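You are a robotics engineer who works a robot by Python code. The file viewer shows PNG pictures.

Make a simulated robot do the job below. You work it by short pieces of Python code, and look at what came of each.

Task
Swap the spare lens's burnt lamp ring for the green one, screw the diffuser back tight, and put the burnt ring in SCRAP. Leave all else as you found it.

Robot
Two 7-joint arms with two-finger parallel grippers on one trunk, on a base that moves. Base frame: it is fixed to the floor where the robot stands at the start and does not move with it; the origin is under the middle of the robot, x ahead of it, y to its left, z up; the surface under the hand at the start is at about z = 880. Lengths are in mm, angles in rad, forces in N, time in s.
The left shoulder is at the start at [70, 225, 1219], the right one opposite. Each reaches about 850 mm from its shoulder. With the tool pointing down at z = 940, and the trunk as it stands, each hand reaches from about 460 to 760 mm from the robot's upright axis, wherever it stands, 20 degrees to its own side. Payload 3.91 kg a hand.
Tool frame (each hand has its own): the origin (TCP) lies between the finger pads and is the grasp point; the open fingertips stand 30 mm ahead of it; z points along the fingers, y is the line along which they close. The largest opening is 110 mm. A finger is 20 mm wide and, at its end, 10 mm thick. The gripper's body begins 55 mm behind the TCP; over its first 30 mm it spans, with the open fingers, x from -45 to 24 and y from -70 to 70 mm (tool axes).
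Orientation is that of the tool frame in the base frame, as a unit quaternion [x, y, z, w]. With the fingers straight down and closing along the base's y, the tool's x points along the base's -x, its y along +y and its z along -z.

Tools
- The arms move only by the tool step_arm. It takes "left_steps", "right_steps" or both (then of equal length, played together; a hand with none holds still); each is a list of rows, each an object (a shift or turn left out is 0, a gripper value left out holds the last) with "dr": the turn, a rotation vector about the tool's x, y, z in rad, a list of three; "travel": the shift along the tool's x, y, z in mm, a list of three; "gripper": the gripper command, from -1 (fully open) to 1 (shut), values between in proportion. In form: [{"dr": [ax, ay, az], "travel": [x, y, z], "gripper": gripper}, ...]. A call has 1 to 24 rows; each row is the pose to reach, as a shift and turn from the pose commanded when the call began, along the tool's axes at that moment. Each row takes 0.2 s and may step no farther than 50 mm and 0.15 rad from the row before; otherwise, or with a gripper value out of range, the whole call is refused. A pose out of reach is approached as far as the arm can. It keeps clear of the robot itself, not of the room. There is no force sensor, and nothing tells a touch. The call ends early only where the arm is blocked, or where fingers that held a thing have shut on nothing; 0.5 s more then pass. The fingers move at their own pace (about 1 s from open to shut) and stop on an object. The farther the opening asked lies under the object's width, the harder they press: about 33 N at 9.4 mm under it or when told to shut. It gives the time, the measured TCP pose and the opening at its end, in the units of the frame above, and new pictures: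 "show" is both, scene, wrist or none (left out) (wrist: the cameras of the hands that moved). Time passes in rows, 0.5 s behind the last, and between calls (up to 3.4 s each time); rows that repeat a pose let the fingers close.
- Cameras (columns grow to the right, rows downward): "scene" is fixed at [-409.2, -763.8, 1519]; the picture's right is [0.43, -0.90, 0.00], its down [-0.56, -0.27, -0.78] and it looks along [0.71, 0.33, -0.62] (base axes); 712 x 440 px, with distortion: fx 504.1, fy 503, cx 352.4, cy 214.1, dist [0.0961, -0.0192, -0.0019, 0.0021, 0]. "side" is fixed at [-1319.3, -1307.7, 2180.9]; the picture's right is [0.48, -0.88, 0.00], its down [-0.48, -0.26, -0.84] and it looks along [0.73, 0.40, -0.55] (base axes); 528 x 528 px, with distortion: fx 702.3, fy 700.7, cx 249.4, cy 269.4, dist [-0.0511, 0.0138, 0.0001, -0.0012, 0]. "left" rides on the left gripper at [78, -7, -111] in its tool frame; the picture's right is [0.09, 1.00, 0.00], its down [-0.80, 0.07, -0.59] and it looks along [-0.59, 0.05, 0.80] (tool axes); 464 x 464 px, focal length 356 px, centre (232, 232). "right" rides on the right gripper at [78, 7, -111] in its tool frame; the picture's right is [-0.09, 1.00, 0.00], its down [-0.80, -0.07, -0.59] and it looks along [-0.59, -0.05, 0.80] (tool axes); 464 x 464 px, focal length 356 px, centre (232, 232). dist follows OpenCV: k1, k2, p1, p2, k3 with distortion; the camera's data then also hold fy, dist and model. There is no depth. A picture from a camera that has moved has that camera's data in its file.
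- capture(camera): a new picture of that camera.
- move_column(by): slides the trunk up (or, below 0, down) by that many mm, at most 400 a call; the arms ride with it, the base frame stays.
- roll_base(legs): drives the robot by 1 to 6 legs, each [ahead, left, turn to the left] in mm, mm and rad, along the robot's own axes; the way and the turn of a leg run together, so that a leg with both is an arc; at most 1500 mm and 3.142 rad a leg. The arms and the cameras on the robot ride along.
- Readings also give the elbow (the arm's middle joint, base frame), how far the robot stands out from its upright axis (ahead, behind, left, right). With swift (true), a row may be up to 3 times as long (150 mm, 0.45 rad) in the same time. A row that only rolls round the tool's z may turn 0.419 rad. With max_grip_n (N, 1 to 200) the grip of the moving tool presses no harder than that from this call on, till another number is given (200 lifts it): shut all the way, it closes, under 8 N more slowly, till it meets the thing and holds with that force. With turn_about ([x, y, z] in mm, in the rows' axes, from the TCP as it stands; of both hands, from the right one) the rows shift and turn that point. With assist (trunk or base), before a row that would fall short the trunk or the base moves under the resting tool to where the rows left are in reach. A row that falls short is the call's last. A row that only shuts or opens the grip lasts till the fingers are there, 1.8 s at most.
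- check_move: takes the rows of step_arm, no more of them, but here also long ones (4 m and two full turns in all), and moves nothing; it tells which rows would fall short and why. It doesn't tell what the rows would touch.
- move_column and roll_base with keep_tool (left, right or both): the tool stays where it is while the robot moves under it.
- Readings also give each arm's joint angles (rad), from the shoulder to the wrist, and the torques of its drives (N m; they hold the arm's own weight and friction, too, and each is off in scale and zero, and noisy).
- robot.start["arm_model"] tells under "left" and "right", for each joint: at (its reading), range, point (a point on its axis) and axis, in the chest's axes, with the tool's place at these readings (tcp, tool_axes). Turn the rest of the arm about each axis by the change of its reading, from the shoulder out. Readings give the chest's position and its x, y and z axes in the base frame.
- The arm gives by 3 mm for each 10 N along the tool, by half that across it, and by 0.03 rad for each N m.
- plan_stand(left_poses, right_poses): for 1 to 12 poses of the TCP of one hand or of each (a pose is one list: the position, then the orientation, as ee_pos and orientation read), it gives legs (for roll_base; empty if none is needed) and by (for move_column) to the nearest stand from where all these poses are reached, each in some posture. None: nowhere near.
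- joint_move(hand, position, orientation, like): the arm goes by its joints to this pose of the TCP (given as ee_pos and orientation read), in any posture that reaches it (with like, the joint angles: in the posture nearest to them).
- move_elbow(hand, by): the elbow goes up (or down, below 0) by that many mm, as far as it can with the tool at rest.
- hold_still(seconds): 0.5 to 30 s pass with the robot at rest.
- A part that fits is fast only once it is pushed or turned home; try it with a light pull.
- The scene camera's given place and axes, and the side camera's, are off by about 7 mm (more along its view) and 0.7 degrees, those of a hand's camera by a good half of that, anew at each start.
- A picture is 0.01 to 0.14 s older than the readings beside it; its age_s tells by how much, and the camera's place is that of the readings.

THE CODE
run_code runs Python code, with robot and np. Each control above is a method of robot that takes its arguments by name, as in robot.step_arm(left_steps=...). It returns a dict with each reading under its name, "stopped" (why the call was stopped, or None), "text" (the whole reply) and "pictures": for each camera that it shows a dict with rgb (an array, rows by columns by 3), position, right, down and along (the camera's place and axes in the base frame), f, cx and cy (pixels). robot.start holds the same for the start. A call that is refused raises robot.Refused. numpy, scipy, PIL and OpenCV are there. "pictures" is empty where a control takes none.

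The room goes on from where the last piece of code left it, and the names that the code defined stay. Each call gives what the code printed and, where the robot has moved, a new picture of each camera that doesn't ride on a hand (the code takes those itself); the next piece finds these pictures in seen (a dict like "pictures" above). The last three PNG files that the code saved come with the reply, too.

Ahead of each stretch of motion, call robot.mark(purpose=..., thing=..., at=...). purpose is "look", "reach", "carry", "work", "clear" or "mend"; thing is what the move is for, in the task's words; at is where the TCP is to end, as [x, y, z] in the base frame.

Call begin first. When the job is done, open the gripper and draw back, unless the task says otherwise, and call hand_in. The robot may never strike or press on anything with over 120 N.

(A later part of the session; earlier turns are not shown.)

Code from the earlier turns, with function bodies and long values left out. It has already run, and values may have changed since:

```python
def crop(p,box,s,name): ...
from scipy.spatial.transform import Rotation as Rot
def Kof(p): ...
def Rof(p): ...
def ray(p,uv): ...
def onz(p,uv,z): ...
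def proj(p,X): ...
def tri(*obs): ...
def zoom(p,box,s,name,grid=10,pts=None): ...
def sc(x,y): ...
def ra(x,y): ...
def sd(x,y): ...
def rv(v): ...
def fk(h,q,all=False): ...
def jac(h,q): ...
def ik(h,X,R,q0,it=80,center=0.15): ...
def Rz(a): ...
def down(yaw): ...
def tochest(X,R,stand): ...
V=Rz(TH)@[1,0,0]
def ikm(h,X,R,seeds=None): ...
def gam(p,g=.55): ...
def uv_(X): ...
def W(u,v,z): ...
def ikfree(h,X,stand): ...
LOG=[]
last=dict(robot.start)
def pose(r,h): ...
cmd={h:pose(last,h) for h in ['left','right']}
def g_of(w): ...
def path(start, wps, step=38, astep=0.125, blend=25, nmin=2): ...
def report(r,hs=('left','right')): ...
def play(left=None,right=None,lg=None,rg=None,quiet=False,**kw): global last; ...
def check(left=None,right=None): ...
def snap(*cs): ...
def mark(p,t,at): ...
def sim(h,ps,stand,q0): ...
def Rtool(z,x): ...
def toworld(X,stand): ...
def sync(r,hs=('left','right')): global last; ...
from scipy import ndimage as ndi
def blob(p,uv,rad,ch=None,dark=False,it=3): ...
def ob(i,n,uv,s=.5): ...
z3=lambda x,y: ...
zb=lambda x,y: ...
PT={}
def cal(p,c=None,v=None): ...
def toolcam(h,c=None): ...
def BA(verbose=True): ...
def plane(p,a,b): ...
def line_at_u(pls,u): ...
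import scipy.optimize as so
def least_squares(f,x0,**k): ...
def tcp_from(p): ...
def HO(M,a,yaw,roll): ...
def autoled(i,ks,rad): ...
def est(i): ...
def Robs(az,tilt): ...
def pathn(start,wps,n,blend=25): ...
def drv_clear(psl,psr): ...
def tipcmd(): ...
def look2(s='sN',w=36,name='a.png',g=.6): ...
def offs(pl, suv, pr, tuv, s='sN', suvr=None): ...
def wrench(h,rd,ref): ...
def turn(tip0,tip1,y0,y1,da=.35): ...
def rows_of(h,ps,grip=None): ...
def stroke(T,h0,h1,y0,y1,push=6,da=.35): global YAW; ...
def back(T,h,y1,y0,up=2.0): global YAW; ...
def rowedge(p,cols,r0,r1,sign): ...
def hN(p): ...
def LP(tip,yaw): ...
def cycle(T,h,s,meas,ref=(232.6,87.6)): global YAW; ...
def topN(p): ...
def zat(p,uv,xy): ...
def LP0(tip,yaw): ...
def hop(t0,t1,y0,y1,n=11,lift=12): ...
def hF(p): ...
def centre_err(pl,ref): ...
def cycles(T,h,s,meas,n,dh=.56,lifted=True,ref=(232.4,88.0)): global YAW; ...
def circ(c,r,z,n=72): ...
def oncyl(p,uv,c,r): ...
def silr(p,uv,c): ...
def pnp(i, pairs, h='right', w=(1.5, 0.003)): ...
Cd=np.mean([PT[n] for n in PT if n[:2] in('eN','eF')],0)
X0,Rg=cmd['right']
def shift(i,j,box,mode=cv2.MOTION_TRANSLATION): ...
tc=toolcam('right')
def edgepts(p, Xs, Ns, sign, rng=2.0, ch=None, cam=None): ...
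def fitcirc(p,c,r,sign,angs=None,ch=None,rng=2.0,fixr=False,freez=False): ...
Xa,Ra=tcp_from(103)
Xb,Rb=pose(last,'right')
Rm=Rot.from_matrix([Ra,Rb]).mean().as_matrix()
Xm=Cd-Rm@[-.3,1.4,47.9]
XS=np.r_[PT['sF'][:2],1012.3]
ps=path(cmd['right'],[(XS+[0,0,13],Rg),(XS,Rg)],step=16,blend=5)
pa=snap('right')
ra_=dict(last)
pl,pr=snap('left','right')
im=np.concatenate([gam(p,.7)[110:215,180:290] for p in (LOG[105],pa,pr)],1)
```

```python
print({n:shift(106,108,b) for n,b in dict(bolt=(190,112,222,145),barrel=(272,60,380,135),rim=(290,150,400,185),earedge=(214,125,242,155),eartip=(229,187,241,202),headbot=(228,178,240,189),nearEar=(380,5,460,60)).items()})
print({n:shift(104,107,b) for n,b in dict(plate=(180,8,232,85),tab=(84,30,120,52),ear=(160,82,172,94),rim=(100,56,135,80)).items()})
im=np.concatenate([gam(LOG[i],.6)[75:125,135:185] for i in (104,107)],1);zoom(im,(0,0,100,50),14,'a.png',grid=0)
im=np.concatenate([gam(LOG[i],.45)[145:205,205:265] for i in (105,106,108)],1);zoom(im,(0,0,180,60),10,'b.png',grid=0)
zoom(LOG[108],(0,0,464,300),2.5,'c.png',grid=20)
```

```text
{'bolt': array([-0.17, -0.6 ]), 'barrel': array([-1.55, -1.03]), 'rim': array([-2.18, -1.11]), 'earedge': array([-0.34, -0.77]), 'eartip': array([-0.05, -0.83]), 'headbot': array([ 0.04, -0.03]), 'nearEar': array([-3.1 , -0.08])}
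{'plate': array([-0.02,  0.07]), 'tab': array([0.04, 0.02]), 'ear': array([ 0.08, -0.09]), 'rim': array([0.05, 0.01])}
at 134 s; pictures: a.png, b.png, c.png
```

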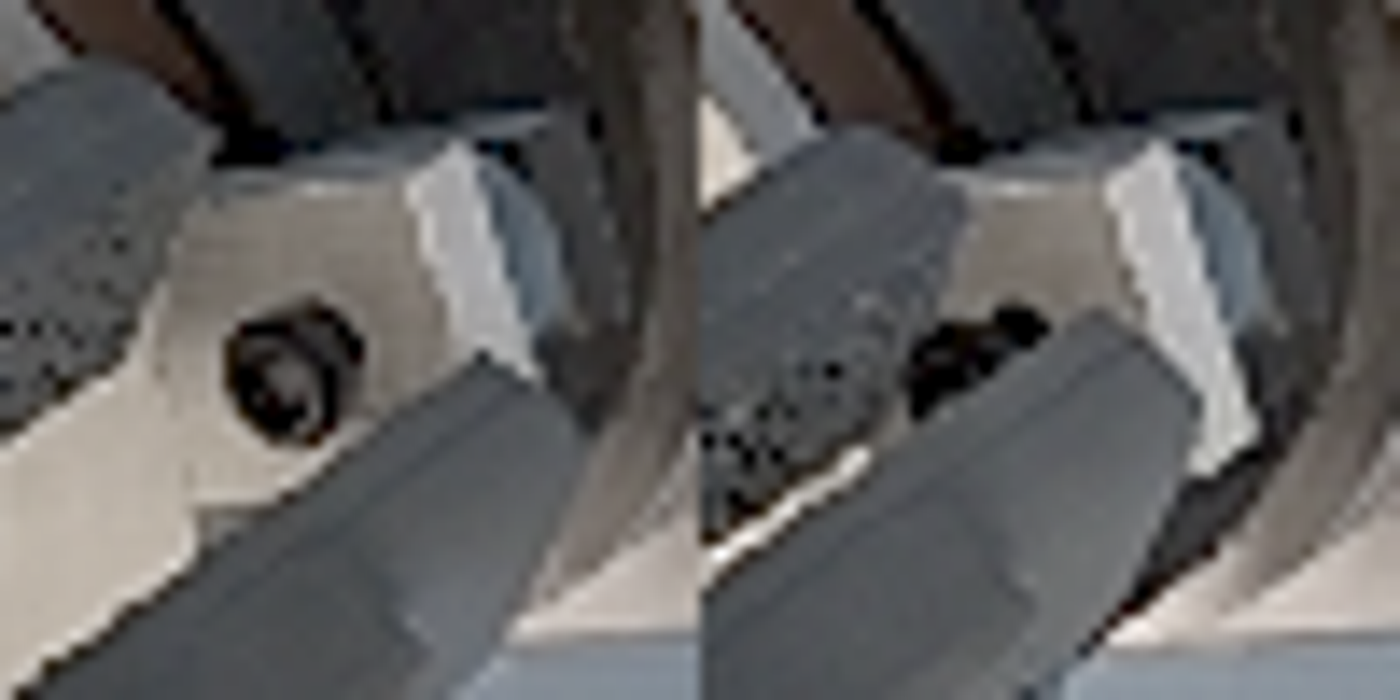

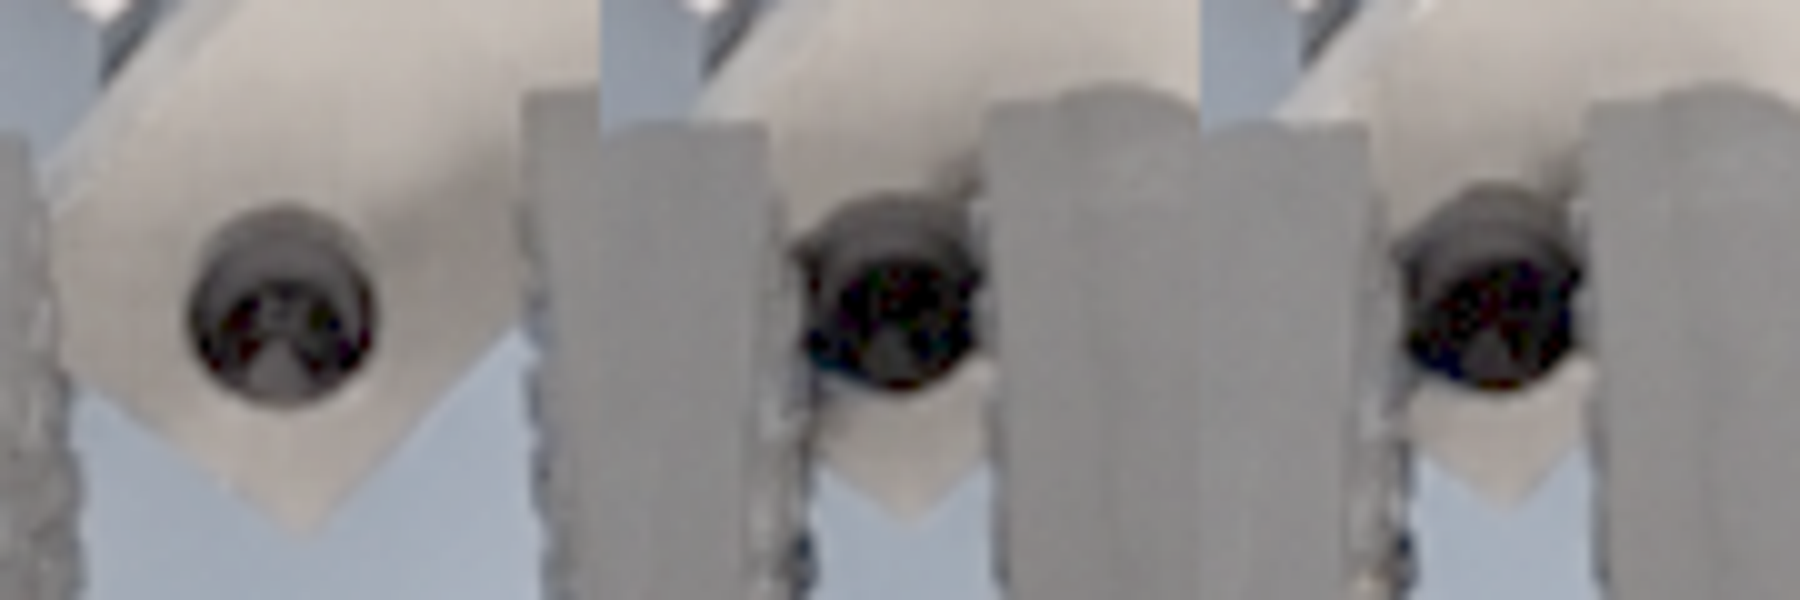

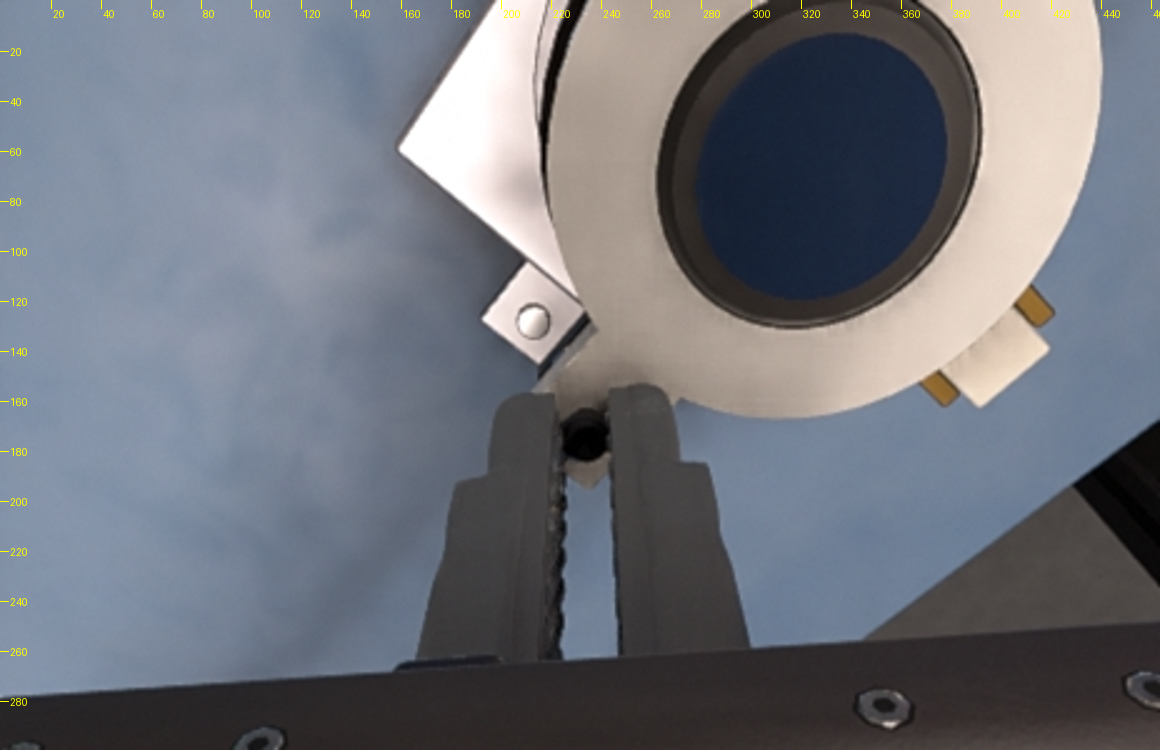

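```python
mark('carry','far screw',PT['h1']+[0,0,32])
play(right=[(XS+[0,0,z],Rg) for z in (5,8,12,17,22,25)])
pl,pr,ps_=snap('left','right','scene')
zoom(gam(pl,.7),(110,70,190,140),12,'b.png');zoom(gam(pr,.6),(190,120,280,200),12,'c.png');zoom(gam(ps_,.7),(255,125,305,175),14,'a.png')
```

```text
right [ 301.5 -248.  1037.2] dev [ 0.5  0.1 -0.1] [ 0.     0.007 -0.003] open 7.9 q [ 1.97  0.28 -1.86  2.09 -1.23  0.25  1.32]
  t 135.4 stopped None chest [-35.7, -191.5, 1279.9]
ids [('left', 109), ('right', 110), ('scene', 111)]
at 135 s; pictures: scene, side, b.png, c.png, a.png
```

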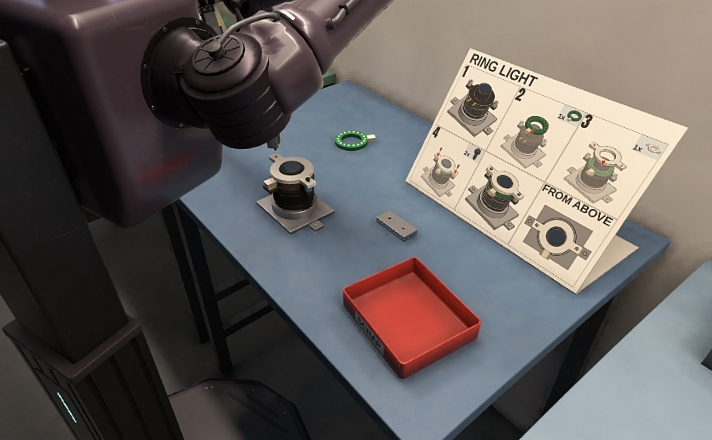

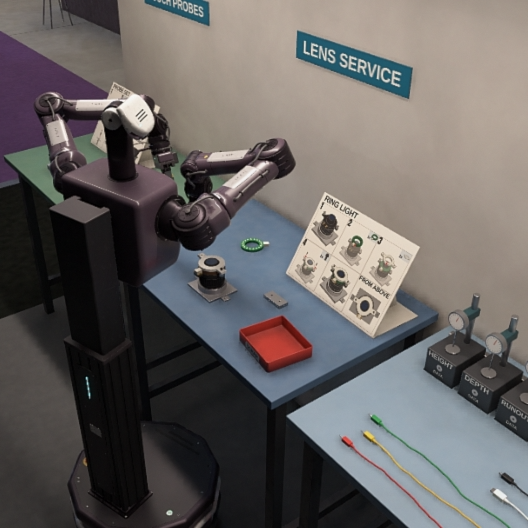

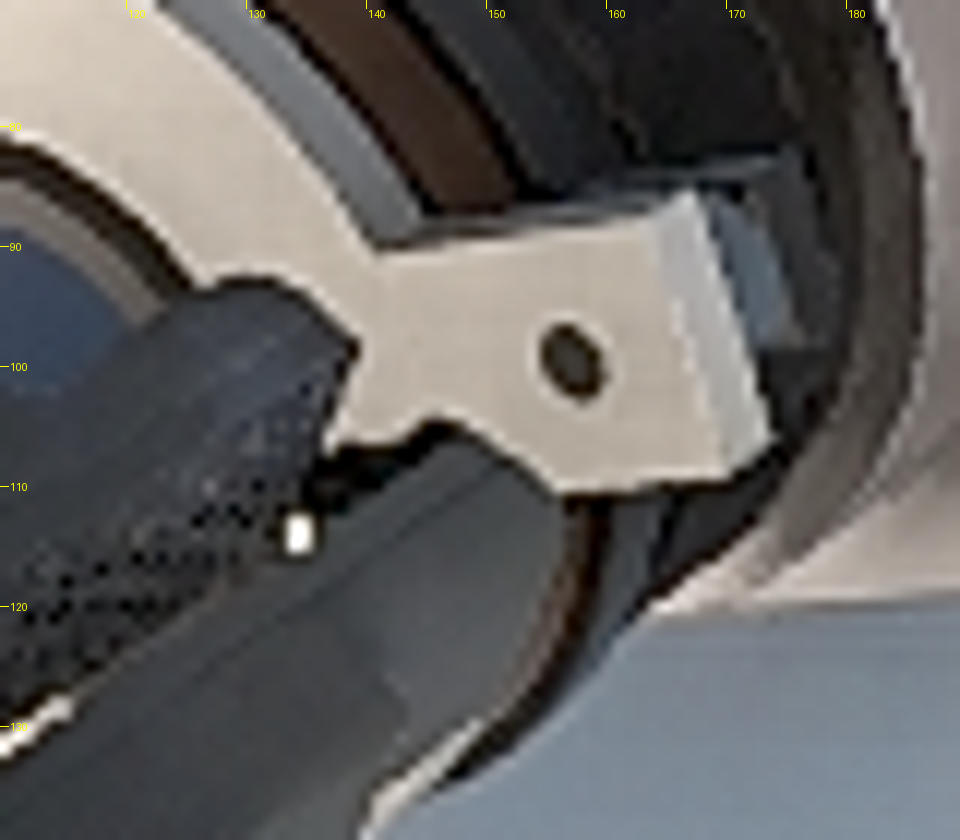

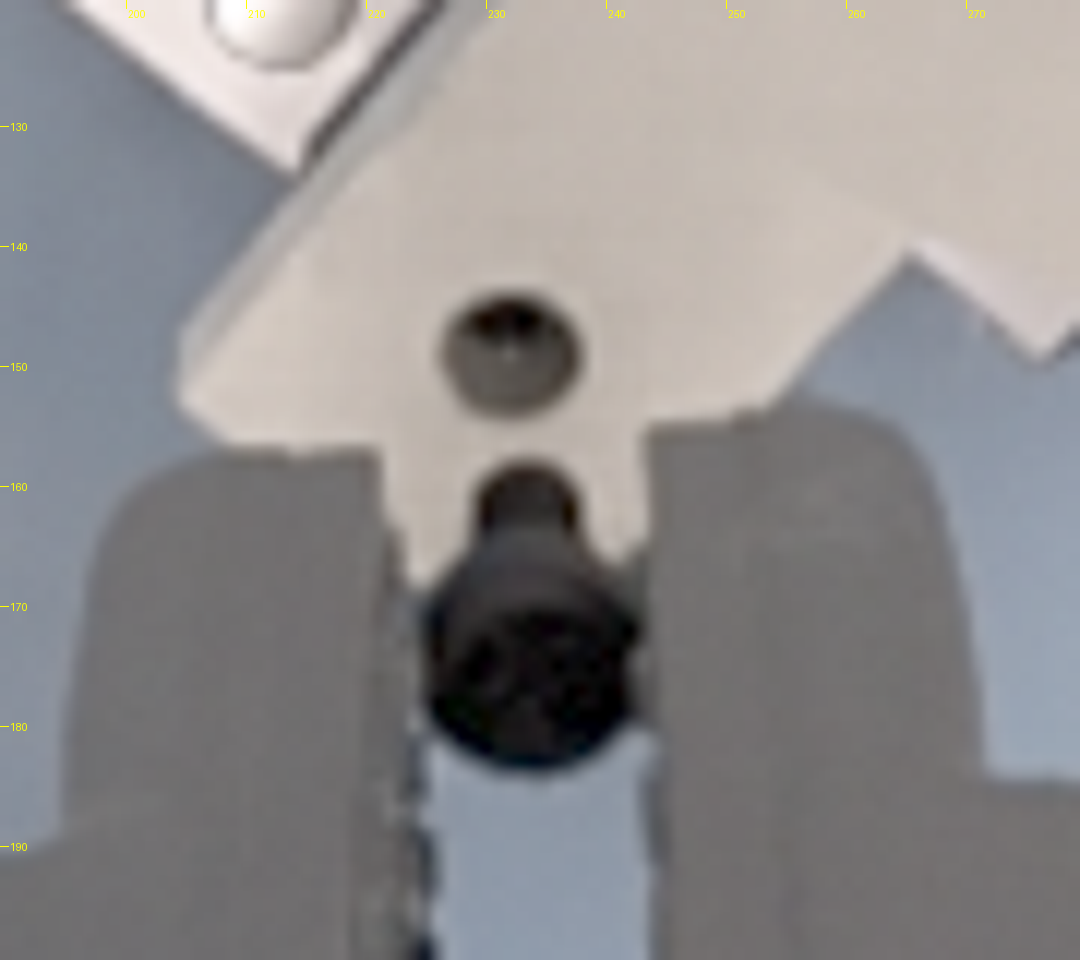

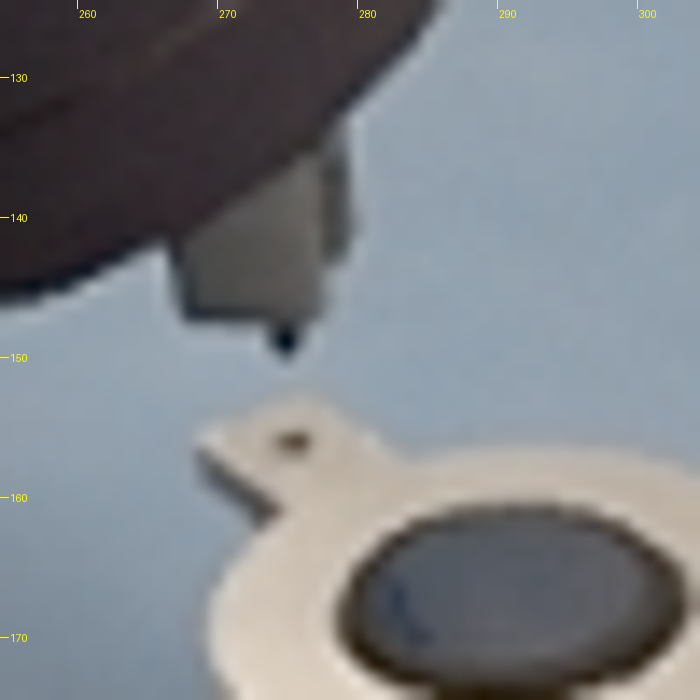

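```python
print(onz(tc,(233.8,175.8),25.6),[onz(tc,(233.3,161.5),z) for z in (39.4,41.4,43.4)],'hole',onz(tc,(232.1,148.9),57.2))
print(tri((cal(110),(233.3,161.5)),(cal(109),(146.3,106.8)))[0]-tri((cal(110),(232.1,148.9)),(cal(109),(157.3,99.7)))[0])
ST=onz(tc,(233.3,161.5),41.2)
XH=PT['h1']+[0,0,5]-Rg@ST
ps=path(cmd['right'],[(np.r_[XH[:2]*.55+XS[:2]*.45,1040]+18*V,None),(XH+[0,0,40],None),(XH,None)],step=32)
for p in ps:print(uv_(p[0]).round())
check(right=ps)
play(right=ps)
pr,ps_=snap('right','scene')
zoom(gam(pr,.7),(150,60,320,200),7,'c.png')
```

```text
[ 1.917  0.161 25.6  ] [array([ 2.243, -0.008, 39.4  ]), array([ 1.304, -0.085, 41.4  ]), array([ 0.365, -0.162, 43.4  ])] hole [ 0.915 -0.708 57.2  ]
[-0.266 -1.377 17.522]
[-113.  388. 1038.]
[-138.  405. 1038.]
[-162.  423. 1039.]
[-187.  440. 1039.]
[-212.  456. 1038.]
[-236.  468. 1027.]
[-261.  477. 1012.]
[-285.  486.  997.]
[-305.  493.  979.]
[-313.  496.  953.]
[-313.  496.  940.]
every row is in reach
right [ 319.  -492.5  940.6] dev [ 0.8 -0.   1. ] [ 0.001  0.004 -0.003] open 7.9 q [ 1.85  1.   -2.18  2.07 -1.17 -0.04  0.54]
  t 138.6 stopped None chest [-34.6, -192.8, 1280.6]
ids [('right', 112), ('scene', 113)]
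at 139 s; pictures: scene, side, c.png
```

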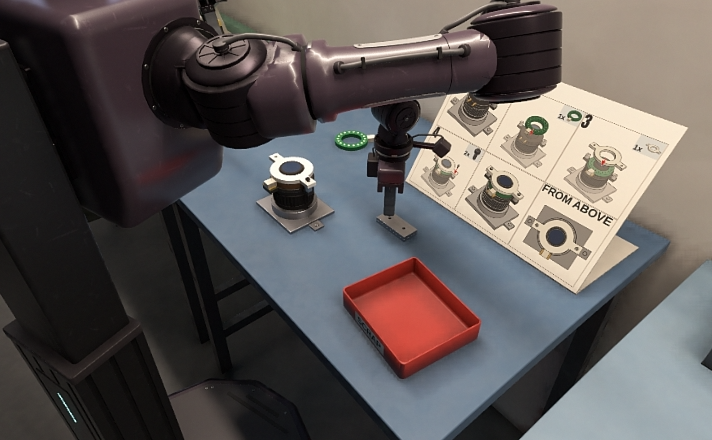

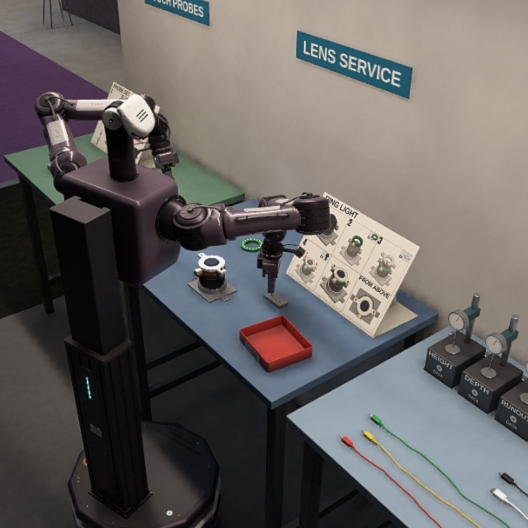

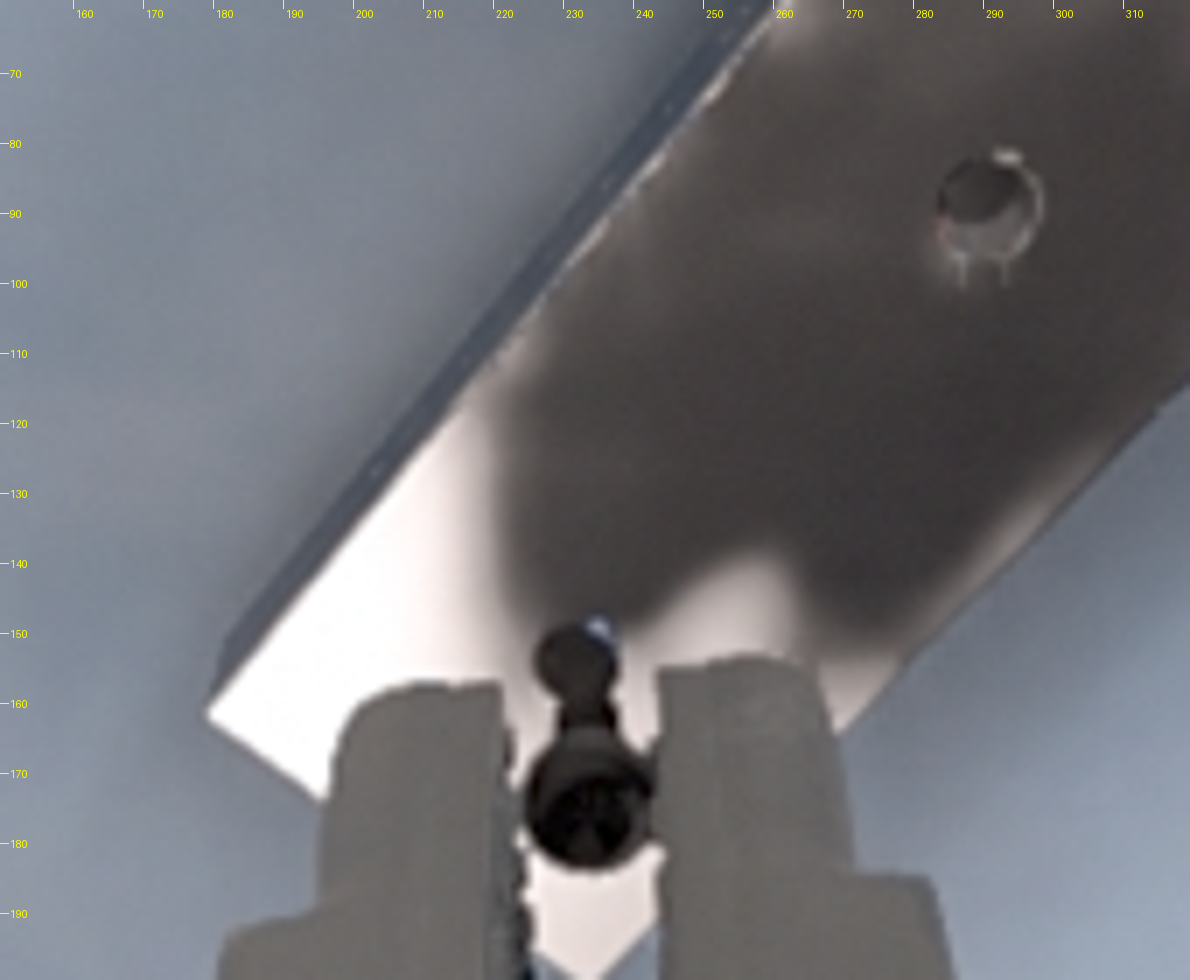

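```python
for z in (44,46.2,48,50):
    A,B=onz(tc,(231.9,154.1),z),onz(tc,(290.8,89.3),z);print(z,A,B,np.linalg.norm(A-B))
print(ST)
ob(112,'h1',(231.9,154.1),.4);ob(112,'h2',(290.8,89.3),.4);BA(False);tc=toolcam('right')
X,R=est(112);hz=(R.T@(PT['h1']-X))[2];print(PT['h1'],PT['h2'],hz)
ST=onz(tc,(233.3,161.5),40.8);H=onz(tc,(231.9,154.1),hz);d=H-ST;print(d)
if np.linalg.norm(d[:2])<3:
    XH1=XH+Rg@d
    play(right=[(XH1+[0,0,3],Rg),(XH1+[0,0,.5],Rg)])
    pr=snap('right');zoom(gam(pr,.6),(190,70,310,200),8,'c.png')
```

```text
44 [ 3.959 -0.523 44.   ] [31.313 27.191 44.   ] 38.94056341215449
46.2 [ 2.979 -0.613 46.2  ] [30.713 27.486 46.2  ] 39.47986283270386
48 [ 2.178 -0.686 48.   ] [30.222 27.726 48.   ] 39.92110781315332
50 [ 1.288 -0.768 50.   ] [29.676 27.994 50.   ] 40.41138001365273
[ 1.398 -0.077 41.2  ]
rms 0.5761767471922181 ft [ 9.601 29.925  0.835]
[ 319.535 -494.482  891.835] [ 302.461 -530.666  891.84 ] 48.139321933516776
[ 0.532 -0.632  7.339]
right [ 320.3 -492.7  933.3] dev [1.3 0.1 0.6] [ 0.     0.007 -0.003] open 7.9 q [ 1.83  0.99 -2.18  2.05 -1.16 -0.05  0.53]
  t 139.3 stopped None chest [-34.4, -192.9, 1280.6]
ids [('right', 114)]
at 139 s; pictures: scene, side, c.png
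```

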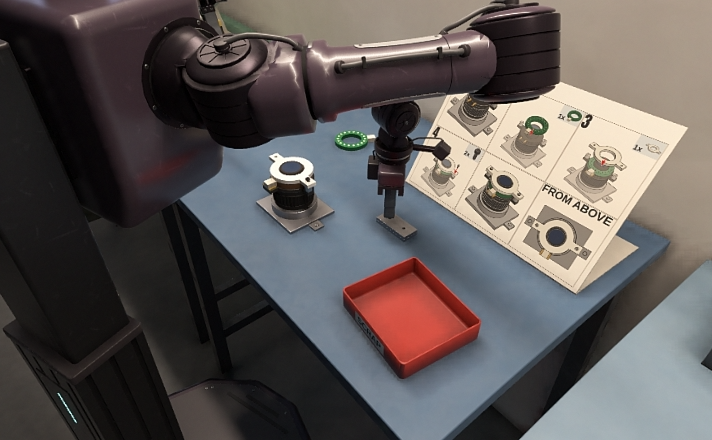

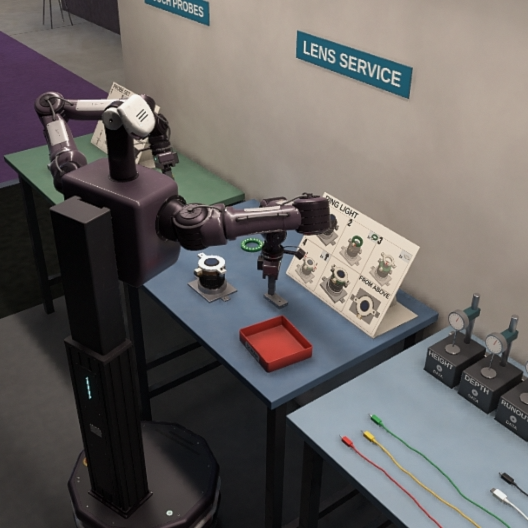

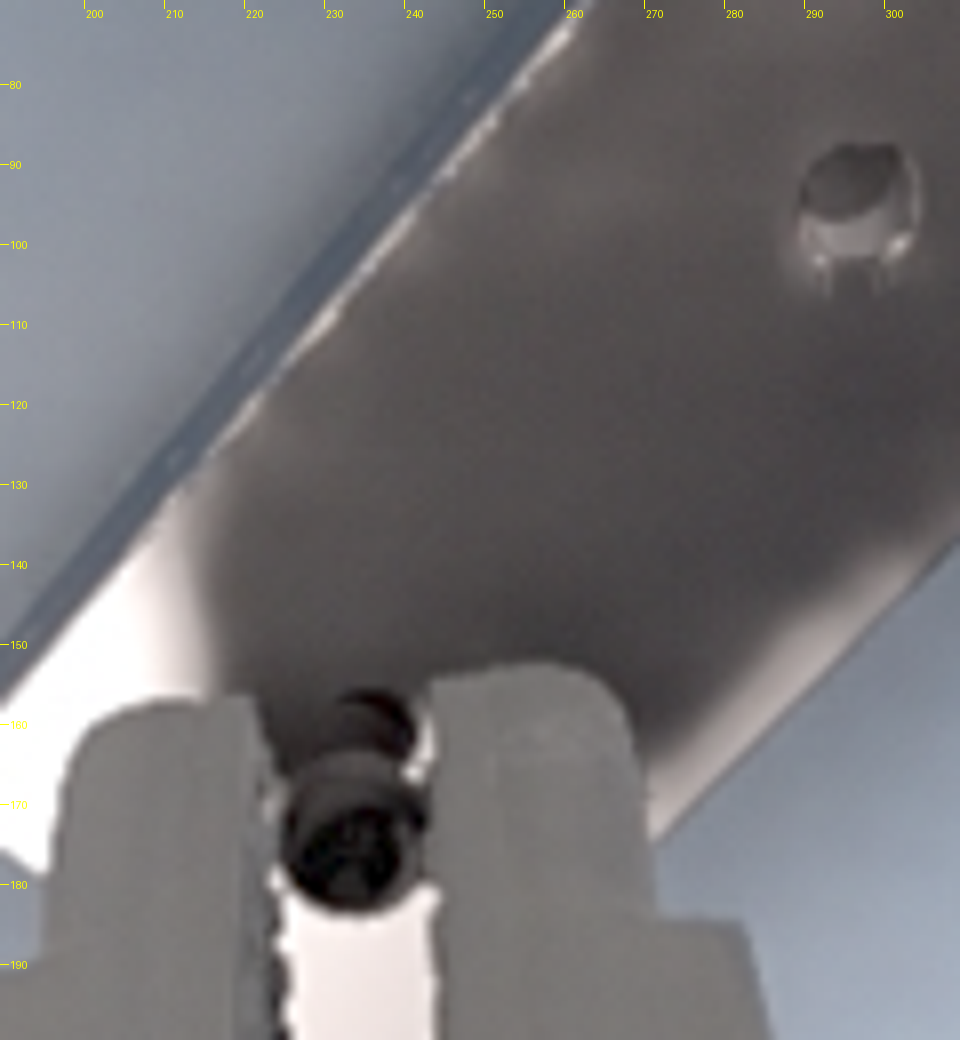

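```python
B=onz(tc,(296.9,94.3),41.3);A=B-(onz(tc,(290.8,89.3),48.14)-onz(tc,(231.9,154.1),48.14));print(A-ST)
print('depth',[(dz,proj(tc,B+[-3,0,dz])[0]) for dz in (0,5,6,7,8)])
XH1=XH1+Rg@np.r_[(A-ST)[:2]*.8,0]
play(right=[(XH1+[0,0,z],Rg) for z in (0,-2,-4,-5.5)])
pr=snap('right');zoom(gam(pr,.6),(190,70,310,200),8,'c.png')
```

```text
[0.129 1.052 0.5  ]
depth [(0, array([296.759, 101.502])), (5, array([295.114,  98.11 ])), (6, array([294.795,  97.452])), (7, array([294.48 ,  96.801])), (8, array([294.167,  96.156]))]
right [ 319.4 -495.2  927.2] dev [ 1.2 -2.1  0.5] [ 0.     0.007 -0.003] open 7.9 q [ 1.82  0.99 -2.19  2.05 -1.14 -0.06  0.52]
  t 140.4 stopped None chest [-34.6, -192.8, 1280.7]
ids [('right', 115)]
at 140 s; pictures: scene, side, c.png
```

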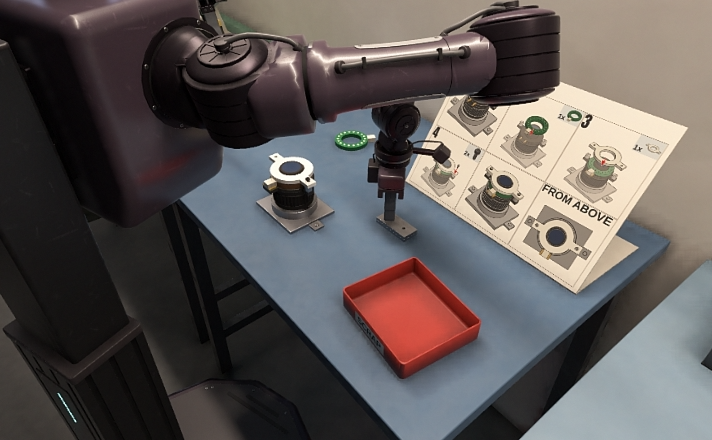

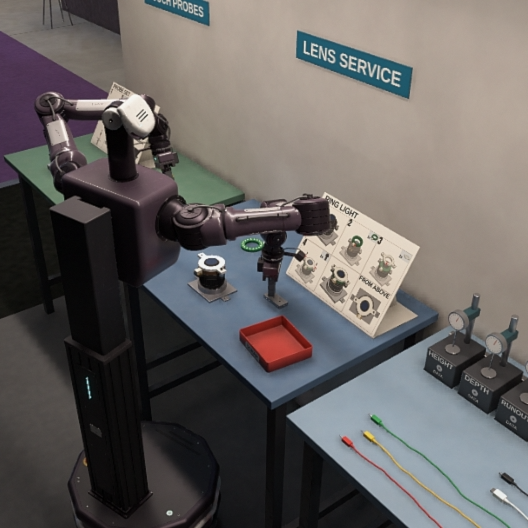

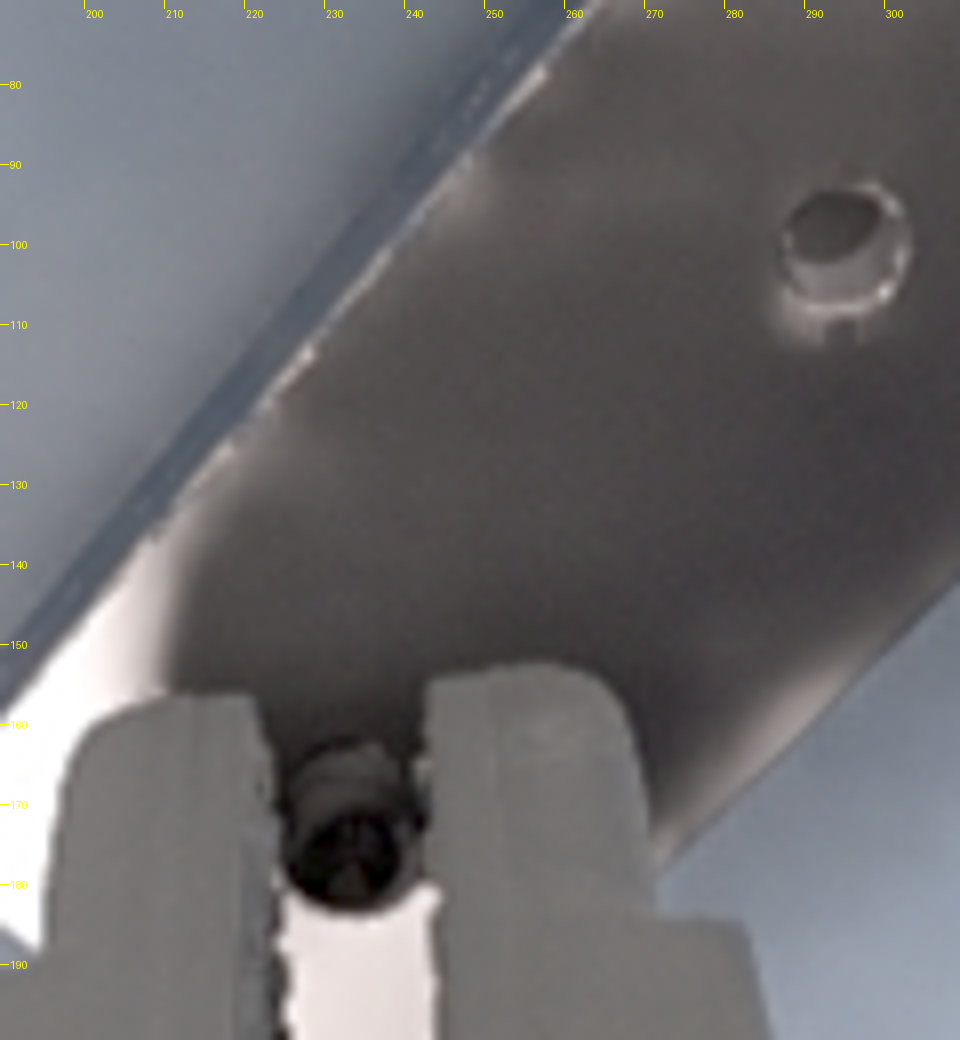

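```python
XP1=XH1+[0,0,-7.2]+Rg@[0,-.5,0]
play(right=[(XP1,Rg),(XP1,Rg)],rg=[0,18])
pr=snap('right');ID1=pr['id'];zoom(gam(pr,.6),(190,70,310,200),6,'b.png')
XSN=np.r_[PT['sN'][:2],1012.3]
ps=path(cmd['right'],[(XP1+[0,0,50],None),(np.r_[XSN[:2]*.6+XP1[:2]*.4,1040],None),(XSN+[0,0,28],None),(XSN,None)],step=28,blend=18)
for p in ps:print(uv_(p[0]).round())
mark('reach','near screw',XSN);play(right=ps)
pr,ps_=snap('right','scene');zoom(gam(pr,.7),(160,120,310,240),7,'c.png');zoom(gam(ps_,.8),(365,195,425,250),12,'a.png')
```

```text
right [ 319.9 -493.   925.4] dev [ 1.2 -0.   0.4] [0.    0.007 0.002] open 18.1 q [ 1.81  0.98 -2.19  2.04 -1.14 -0.06  0.52]
  t 141.2 stopped None chest [-34.2, -192.9, 1280.5]
ids [('right', 116)]
[-313.  497.  940.]
[-312.  496.  965.]
[-304.  486.  984.]
[-291.  471.  999.]
[-277.  455. 1013.]
[-263.  439. 1027.]
[-249.  422. 1038.]
[-232.  404. 1040.]
[-217.  386. 1039.]
[-210.  378. 1024.]
[-210.  378. 1012.]
right [ 254.  -350.2 1012.1] dev [-0.1 -0.8 -0.2] [ 0.003  0.    -0.001] open 18.1 q [ 1.98  0.64 -1.99  2.39 -1.22  0.1   1.22]
  t 143.9 stopped None chest [-34.5, -192.4, 1280.2]
ids [('right', 117), ('scene', 118)]
at 144 s; pictures: scene, side, b.png, c.png, a.png
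```

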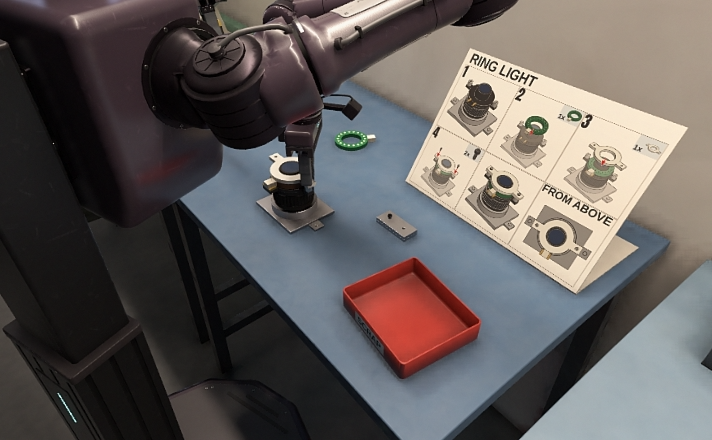

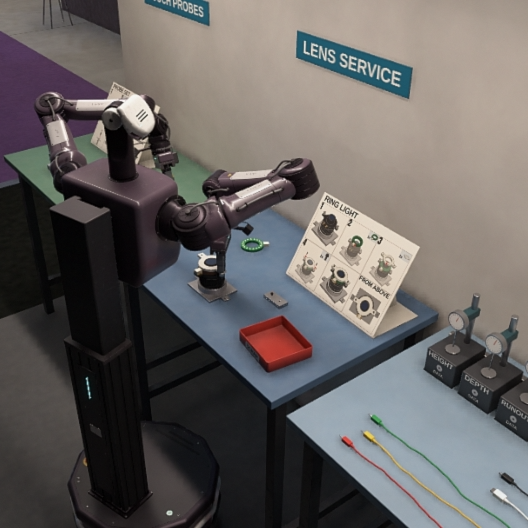

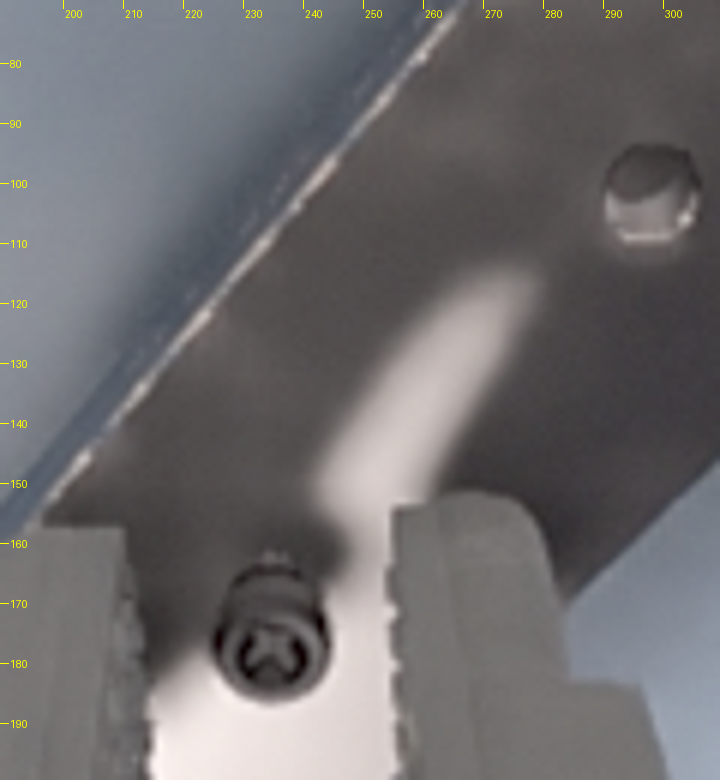

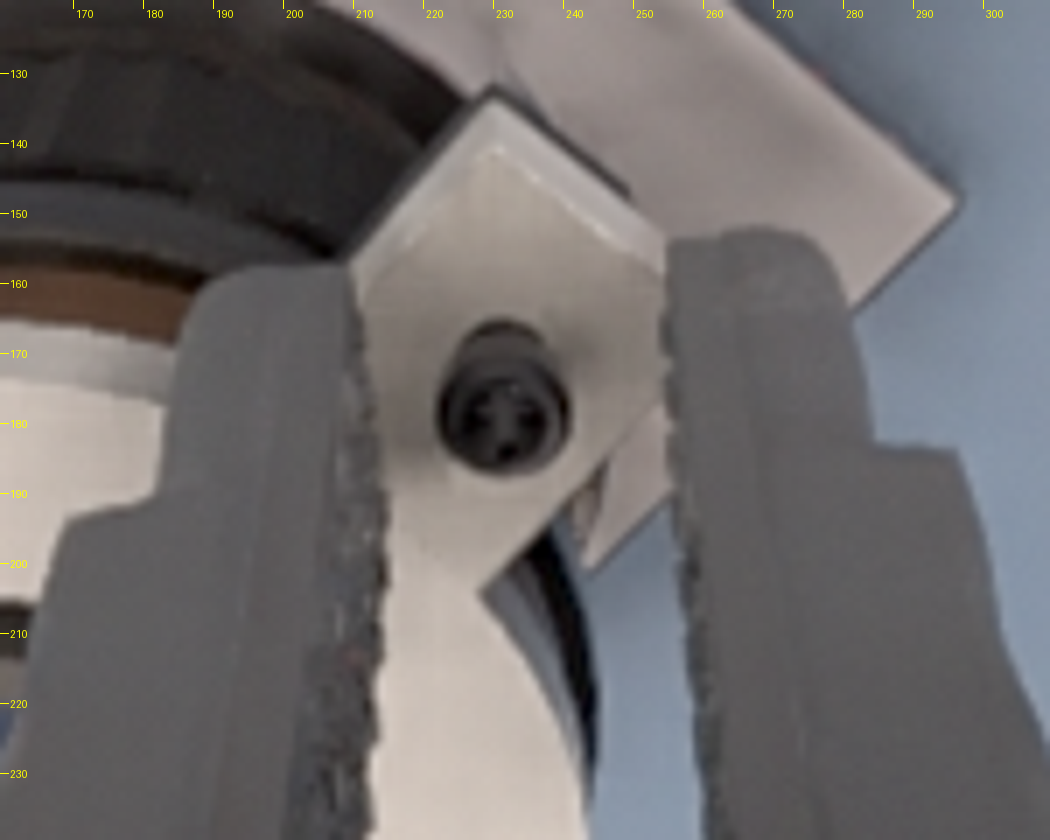

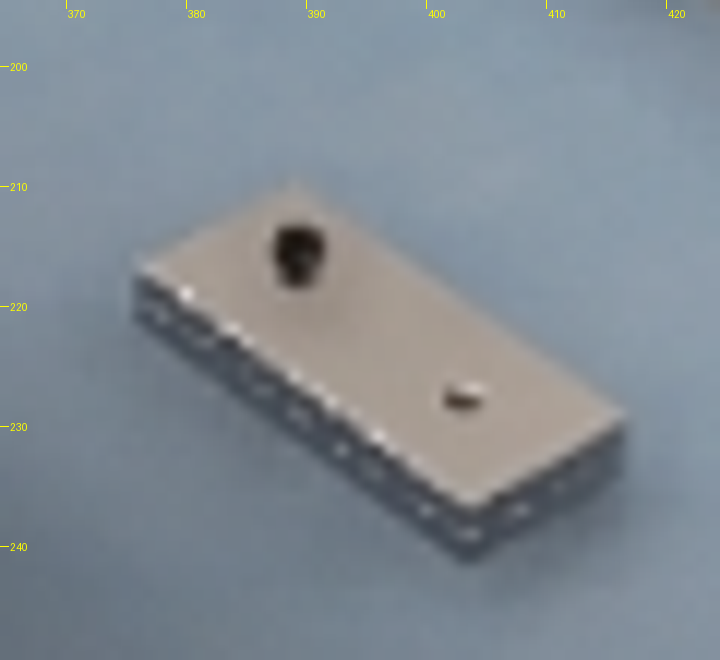

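```python
print(onz(tc,(231.5,179.5),25.3))
XSN=XSN+Rg@[0,-.6,0]
play(right=[(XSN,Rg),(XSN,Rg)],rg=[18,0])
mark('carry','near screw',PT['h2']+[0,0,33])
play(right=[(XSN+[0,0,z],Rg) for z in (1.5,4,8,13,19,24)])
pr=snap('right');zoom(gam(pr,.6),(190,120,280,200),12,'c.png')
```

```text
[ 0.296 -0.996 25.3  ]
right [ 254.  -350.3 1012.2] dev [-0.7 -1.1 -0.1] [-0.001  0.008  0.002] open 8.4 q [ 1.98  0.63 -1.99  2.38 -1.22  0.11  1.21]
  t 145.1 stopped None chest [-35.0, -192.6, 1280.2]
right [ 254.5 -348.6 1034.8] dev [-0.2  0.6 -1.5] [0.001 0.002 0.002] open 8.3 q [ 2.03  0.66 -1.94  2.4  -1.25  0.18  1.23]
  t 147.4 stopped None chest [-35.1, -191.9, 1279.2]
ids [('right', 119)]
at 147 s; pictures: scene, side, c.png
```

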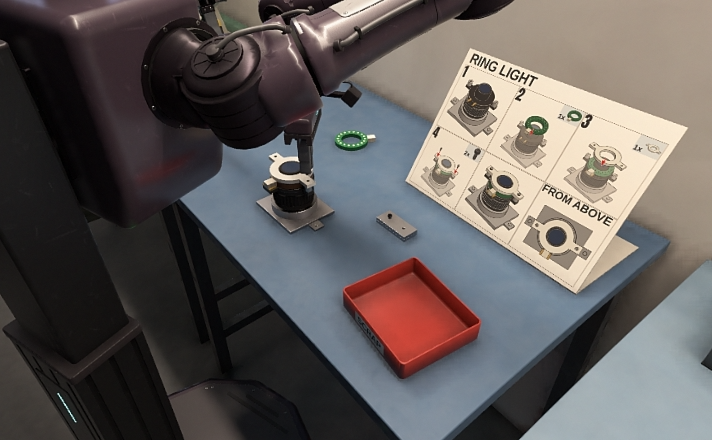

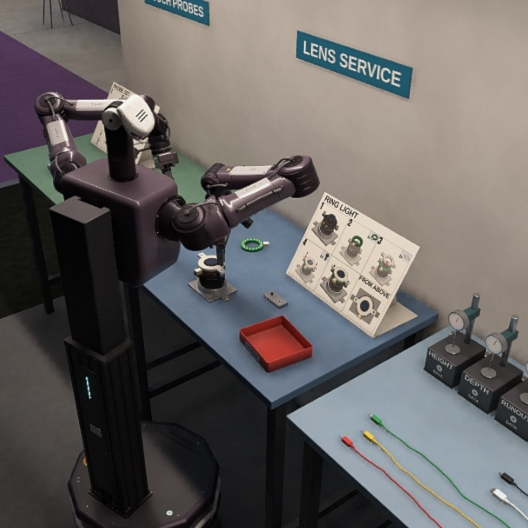

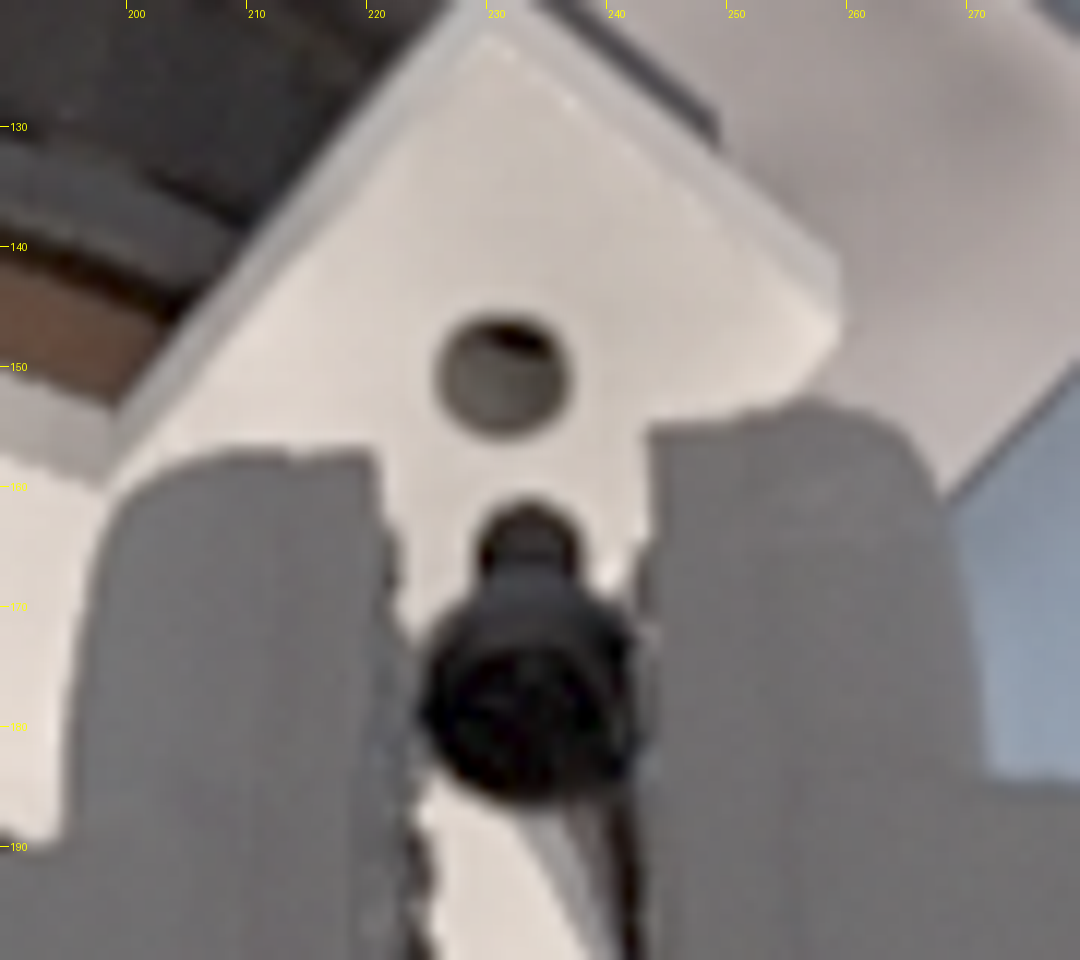

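```python
ST2=onz(tc,(233.5,165),40.3);print(ST2,onz(tc,(233.6,178.5),25))
XH2=XH1+Rg@(ST-ST2)+PT['h2']-PT['h1']+Rg@[0,-.4,0]
ps=path(cmd['right'],[(np.r_[XH2[:2]*.5+XSN[:2]*.5,1030]+10*V,None),(XH2+[0,0,40],None),(XH2+[0,0,5],None)],step=30)
play(right=ps)
pr=snap('right');zoom(gam(pr,.6),(150,90,320,230),7,'c.png')
```

```text
[-0.038 -0.109 40.3  ] [ 0.865 -0.017 25.   ]
right [ 303.3 -531.7  937.7] dev [ 1.3 -1.   1. ] [0.001 0.002 0.002] open 8.3 q [ 1.89  1.14 -2.23  2.08 -1.18 -0.06  0.4 ]
  t 150.5 stopped None chest [-36.7, -193.4, 1278.6]
ids [('right', 120)]
at 151 s; pictures: scene, side, c.png
```

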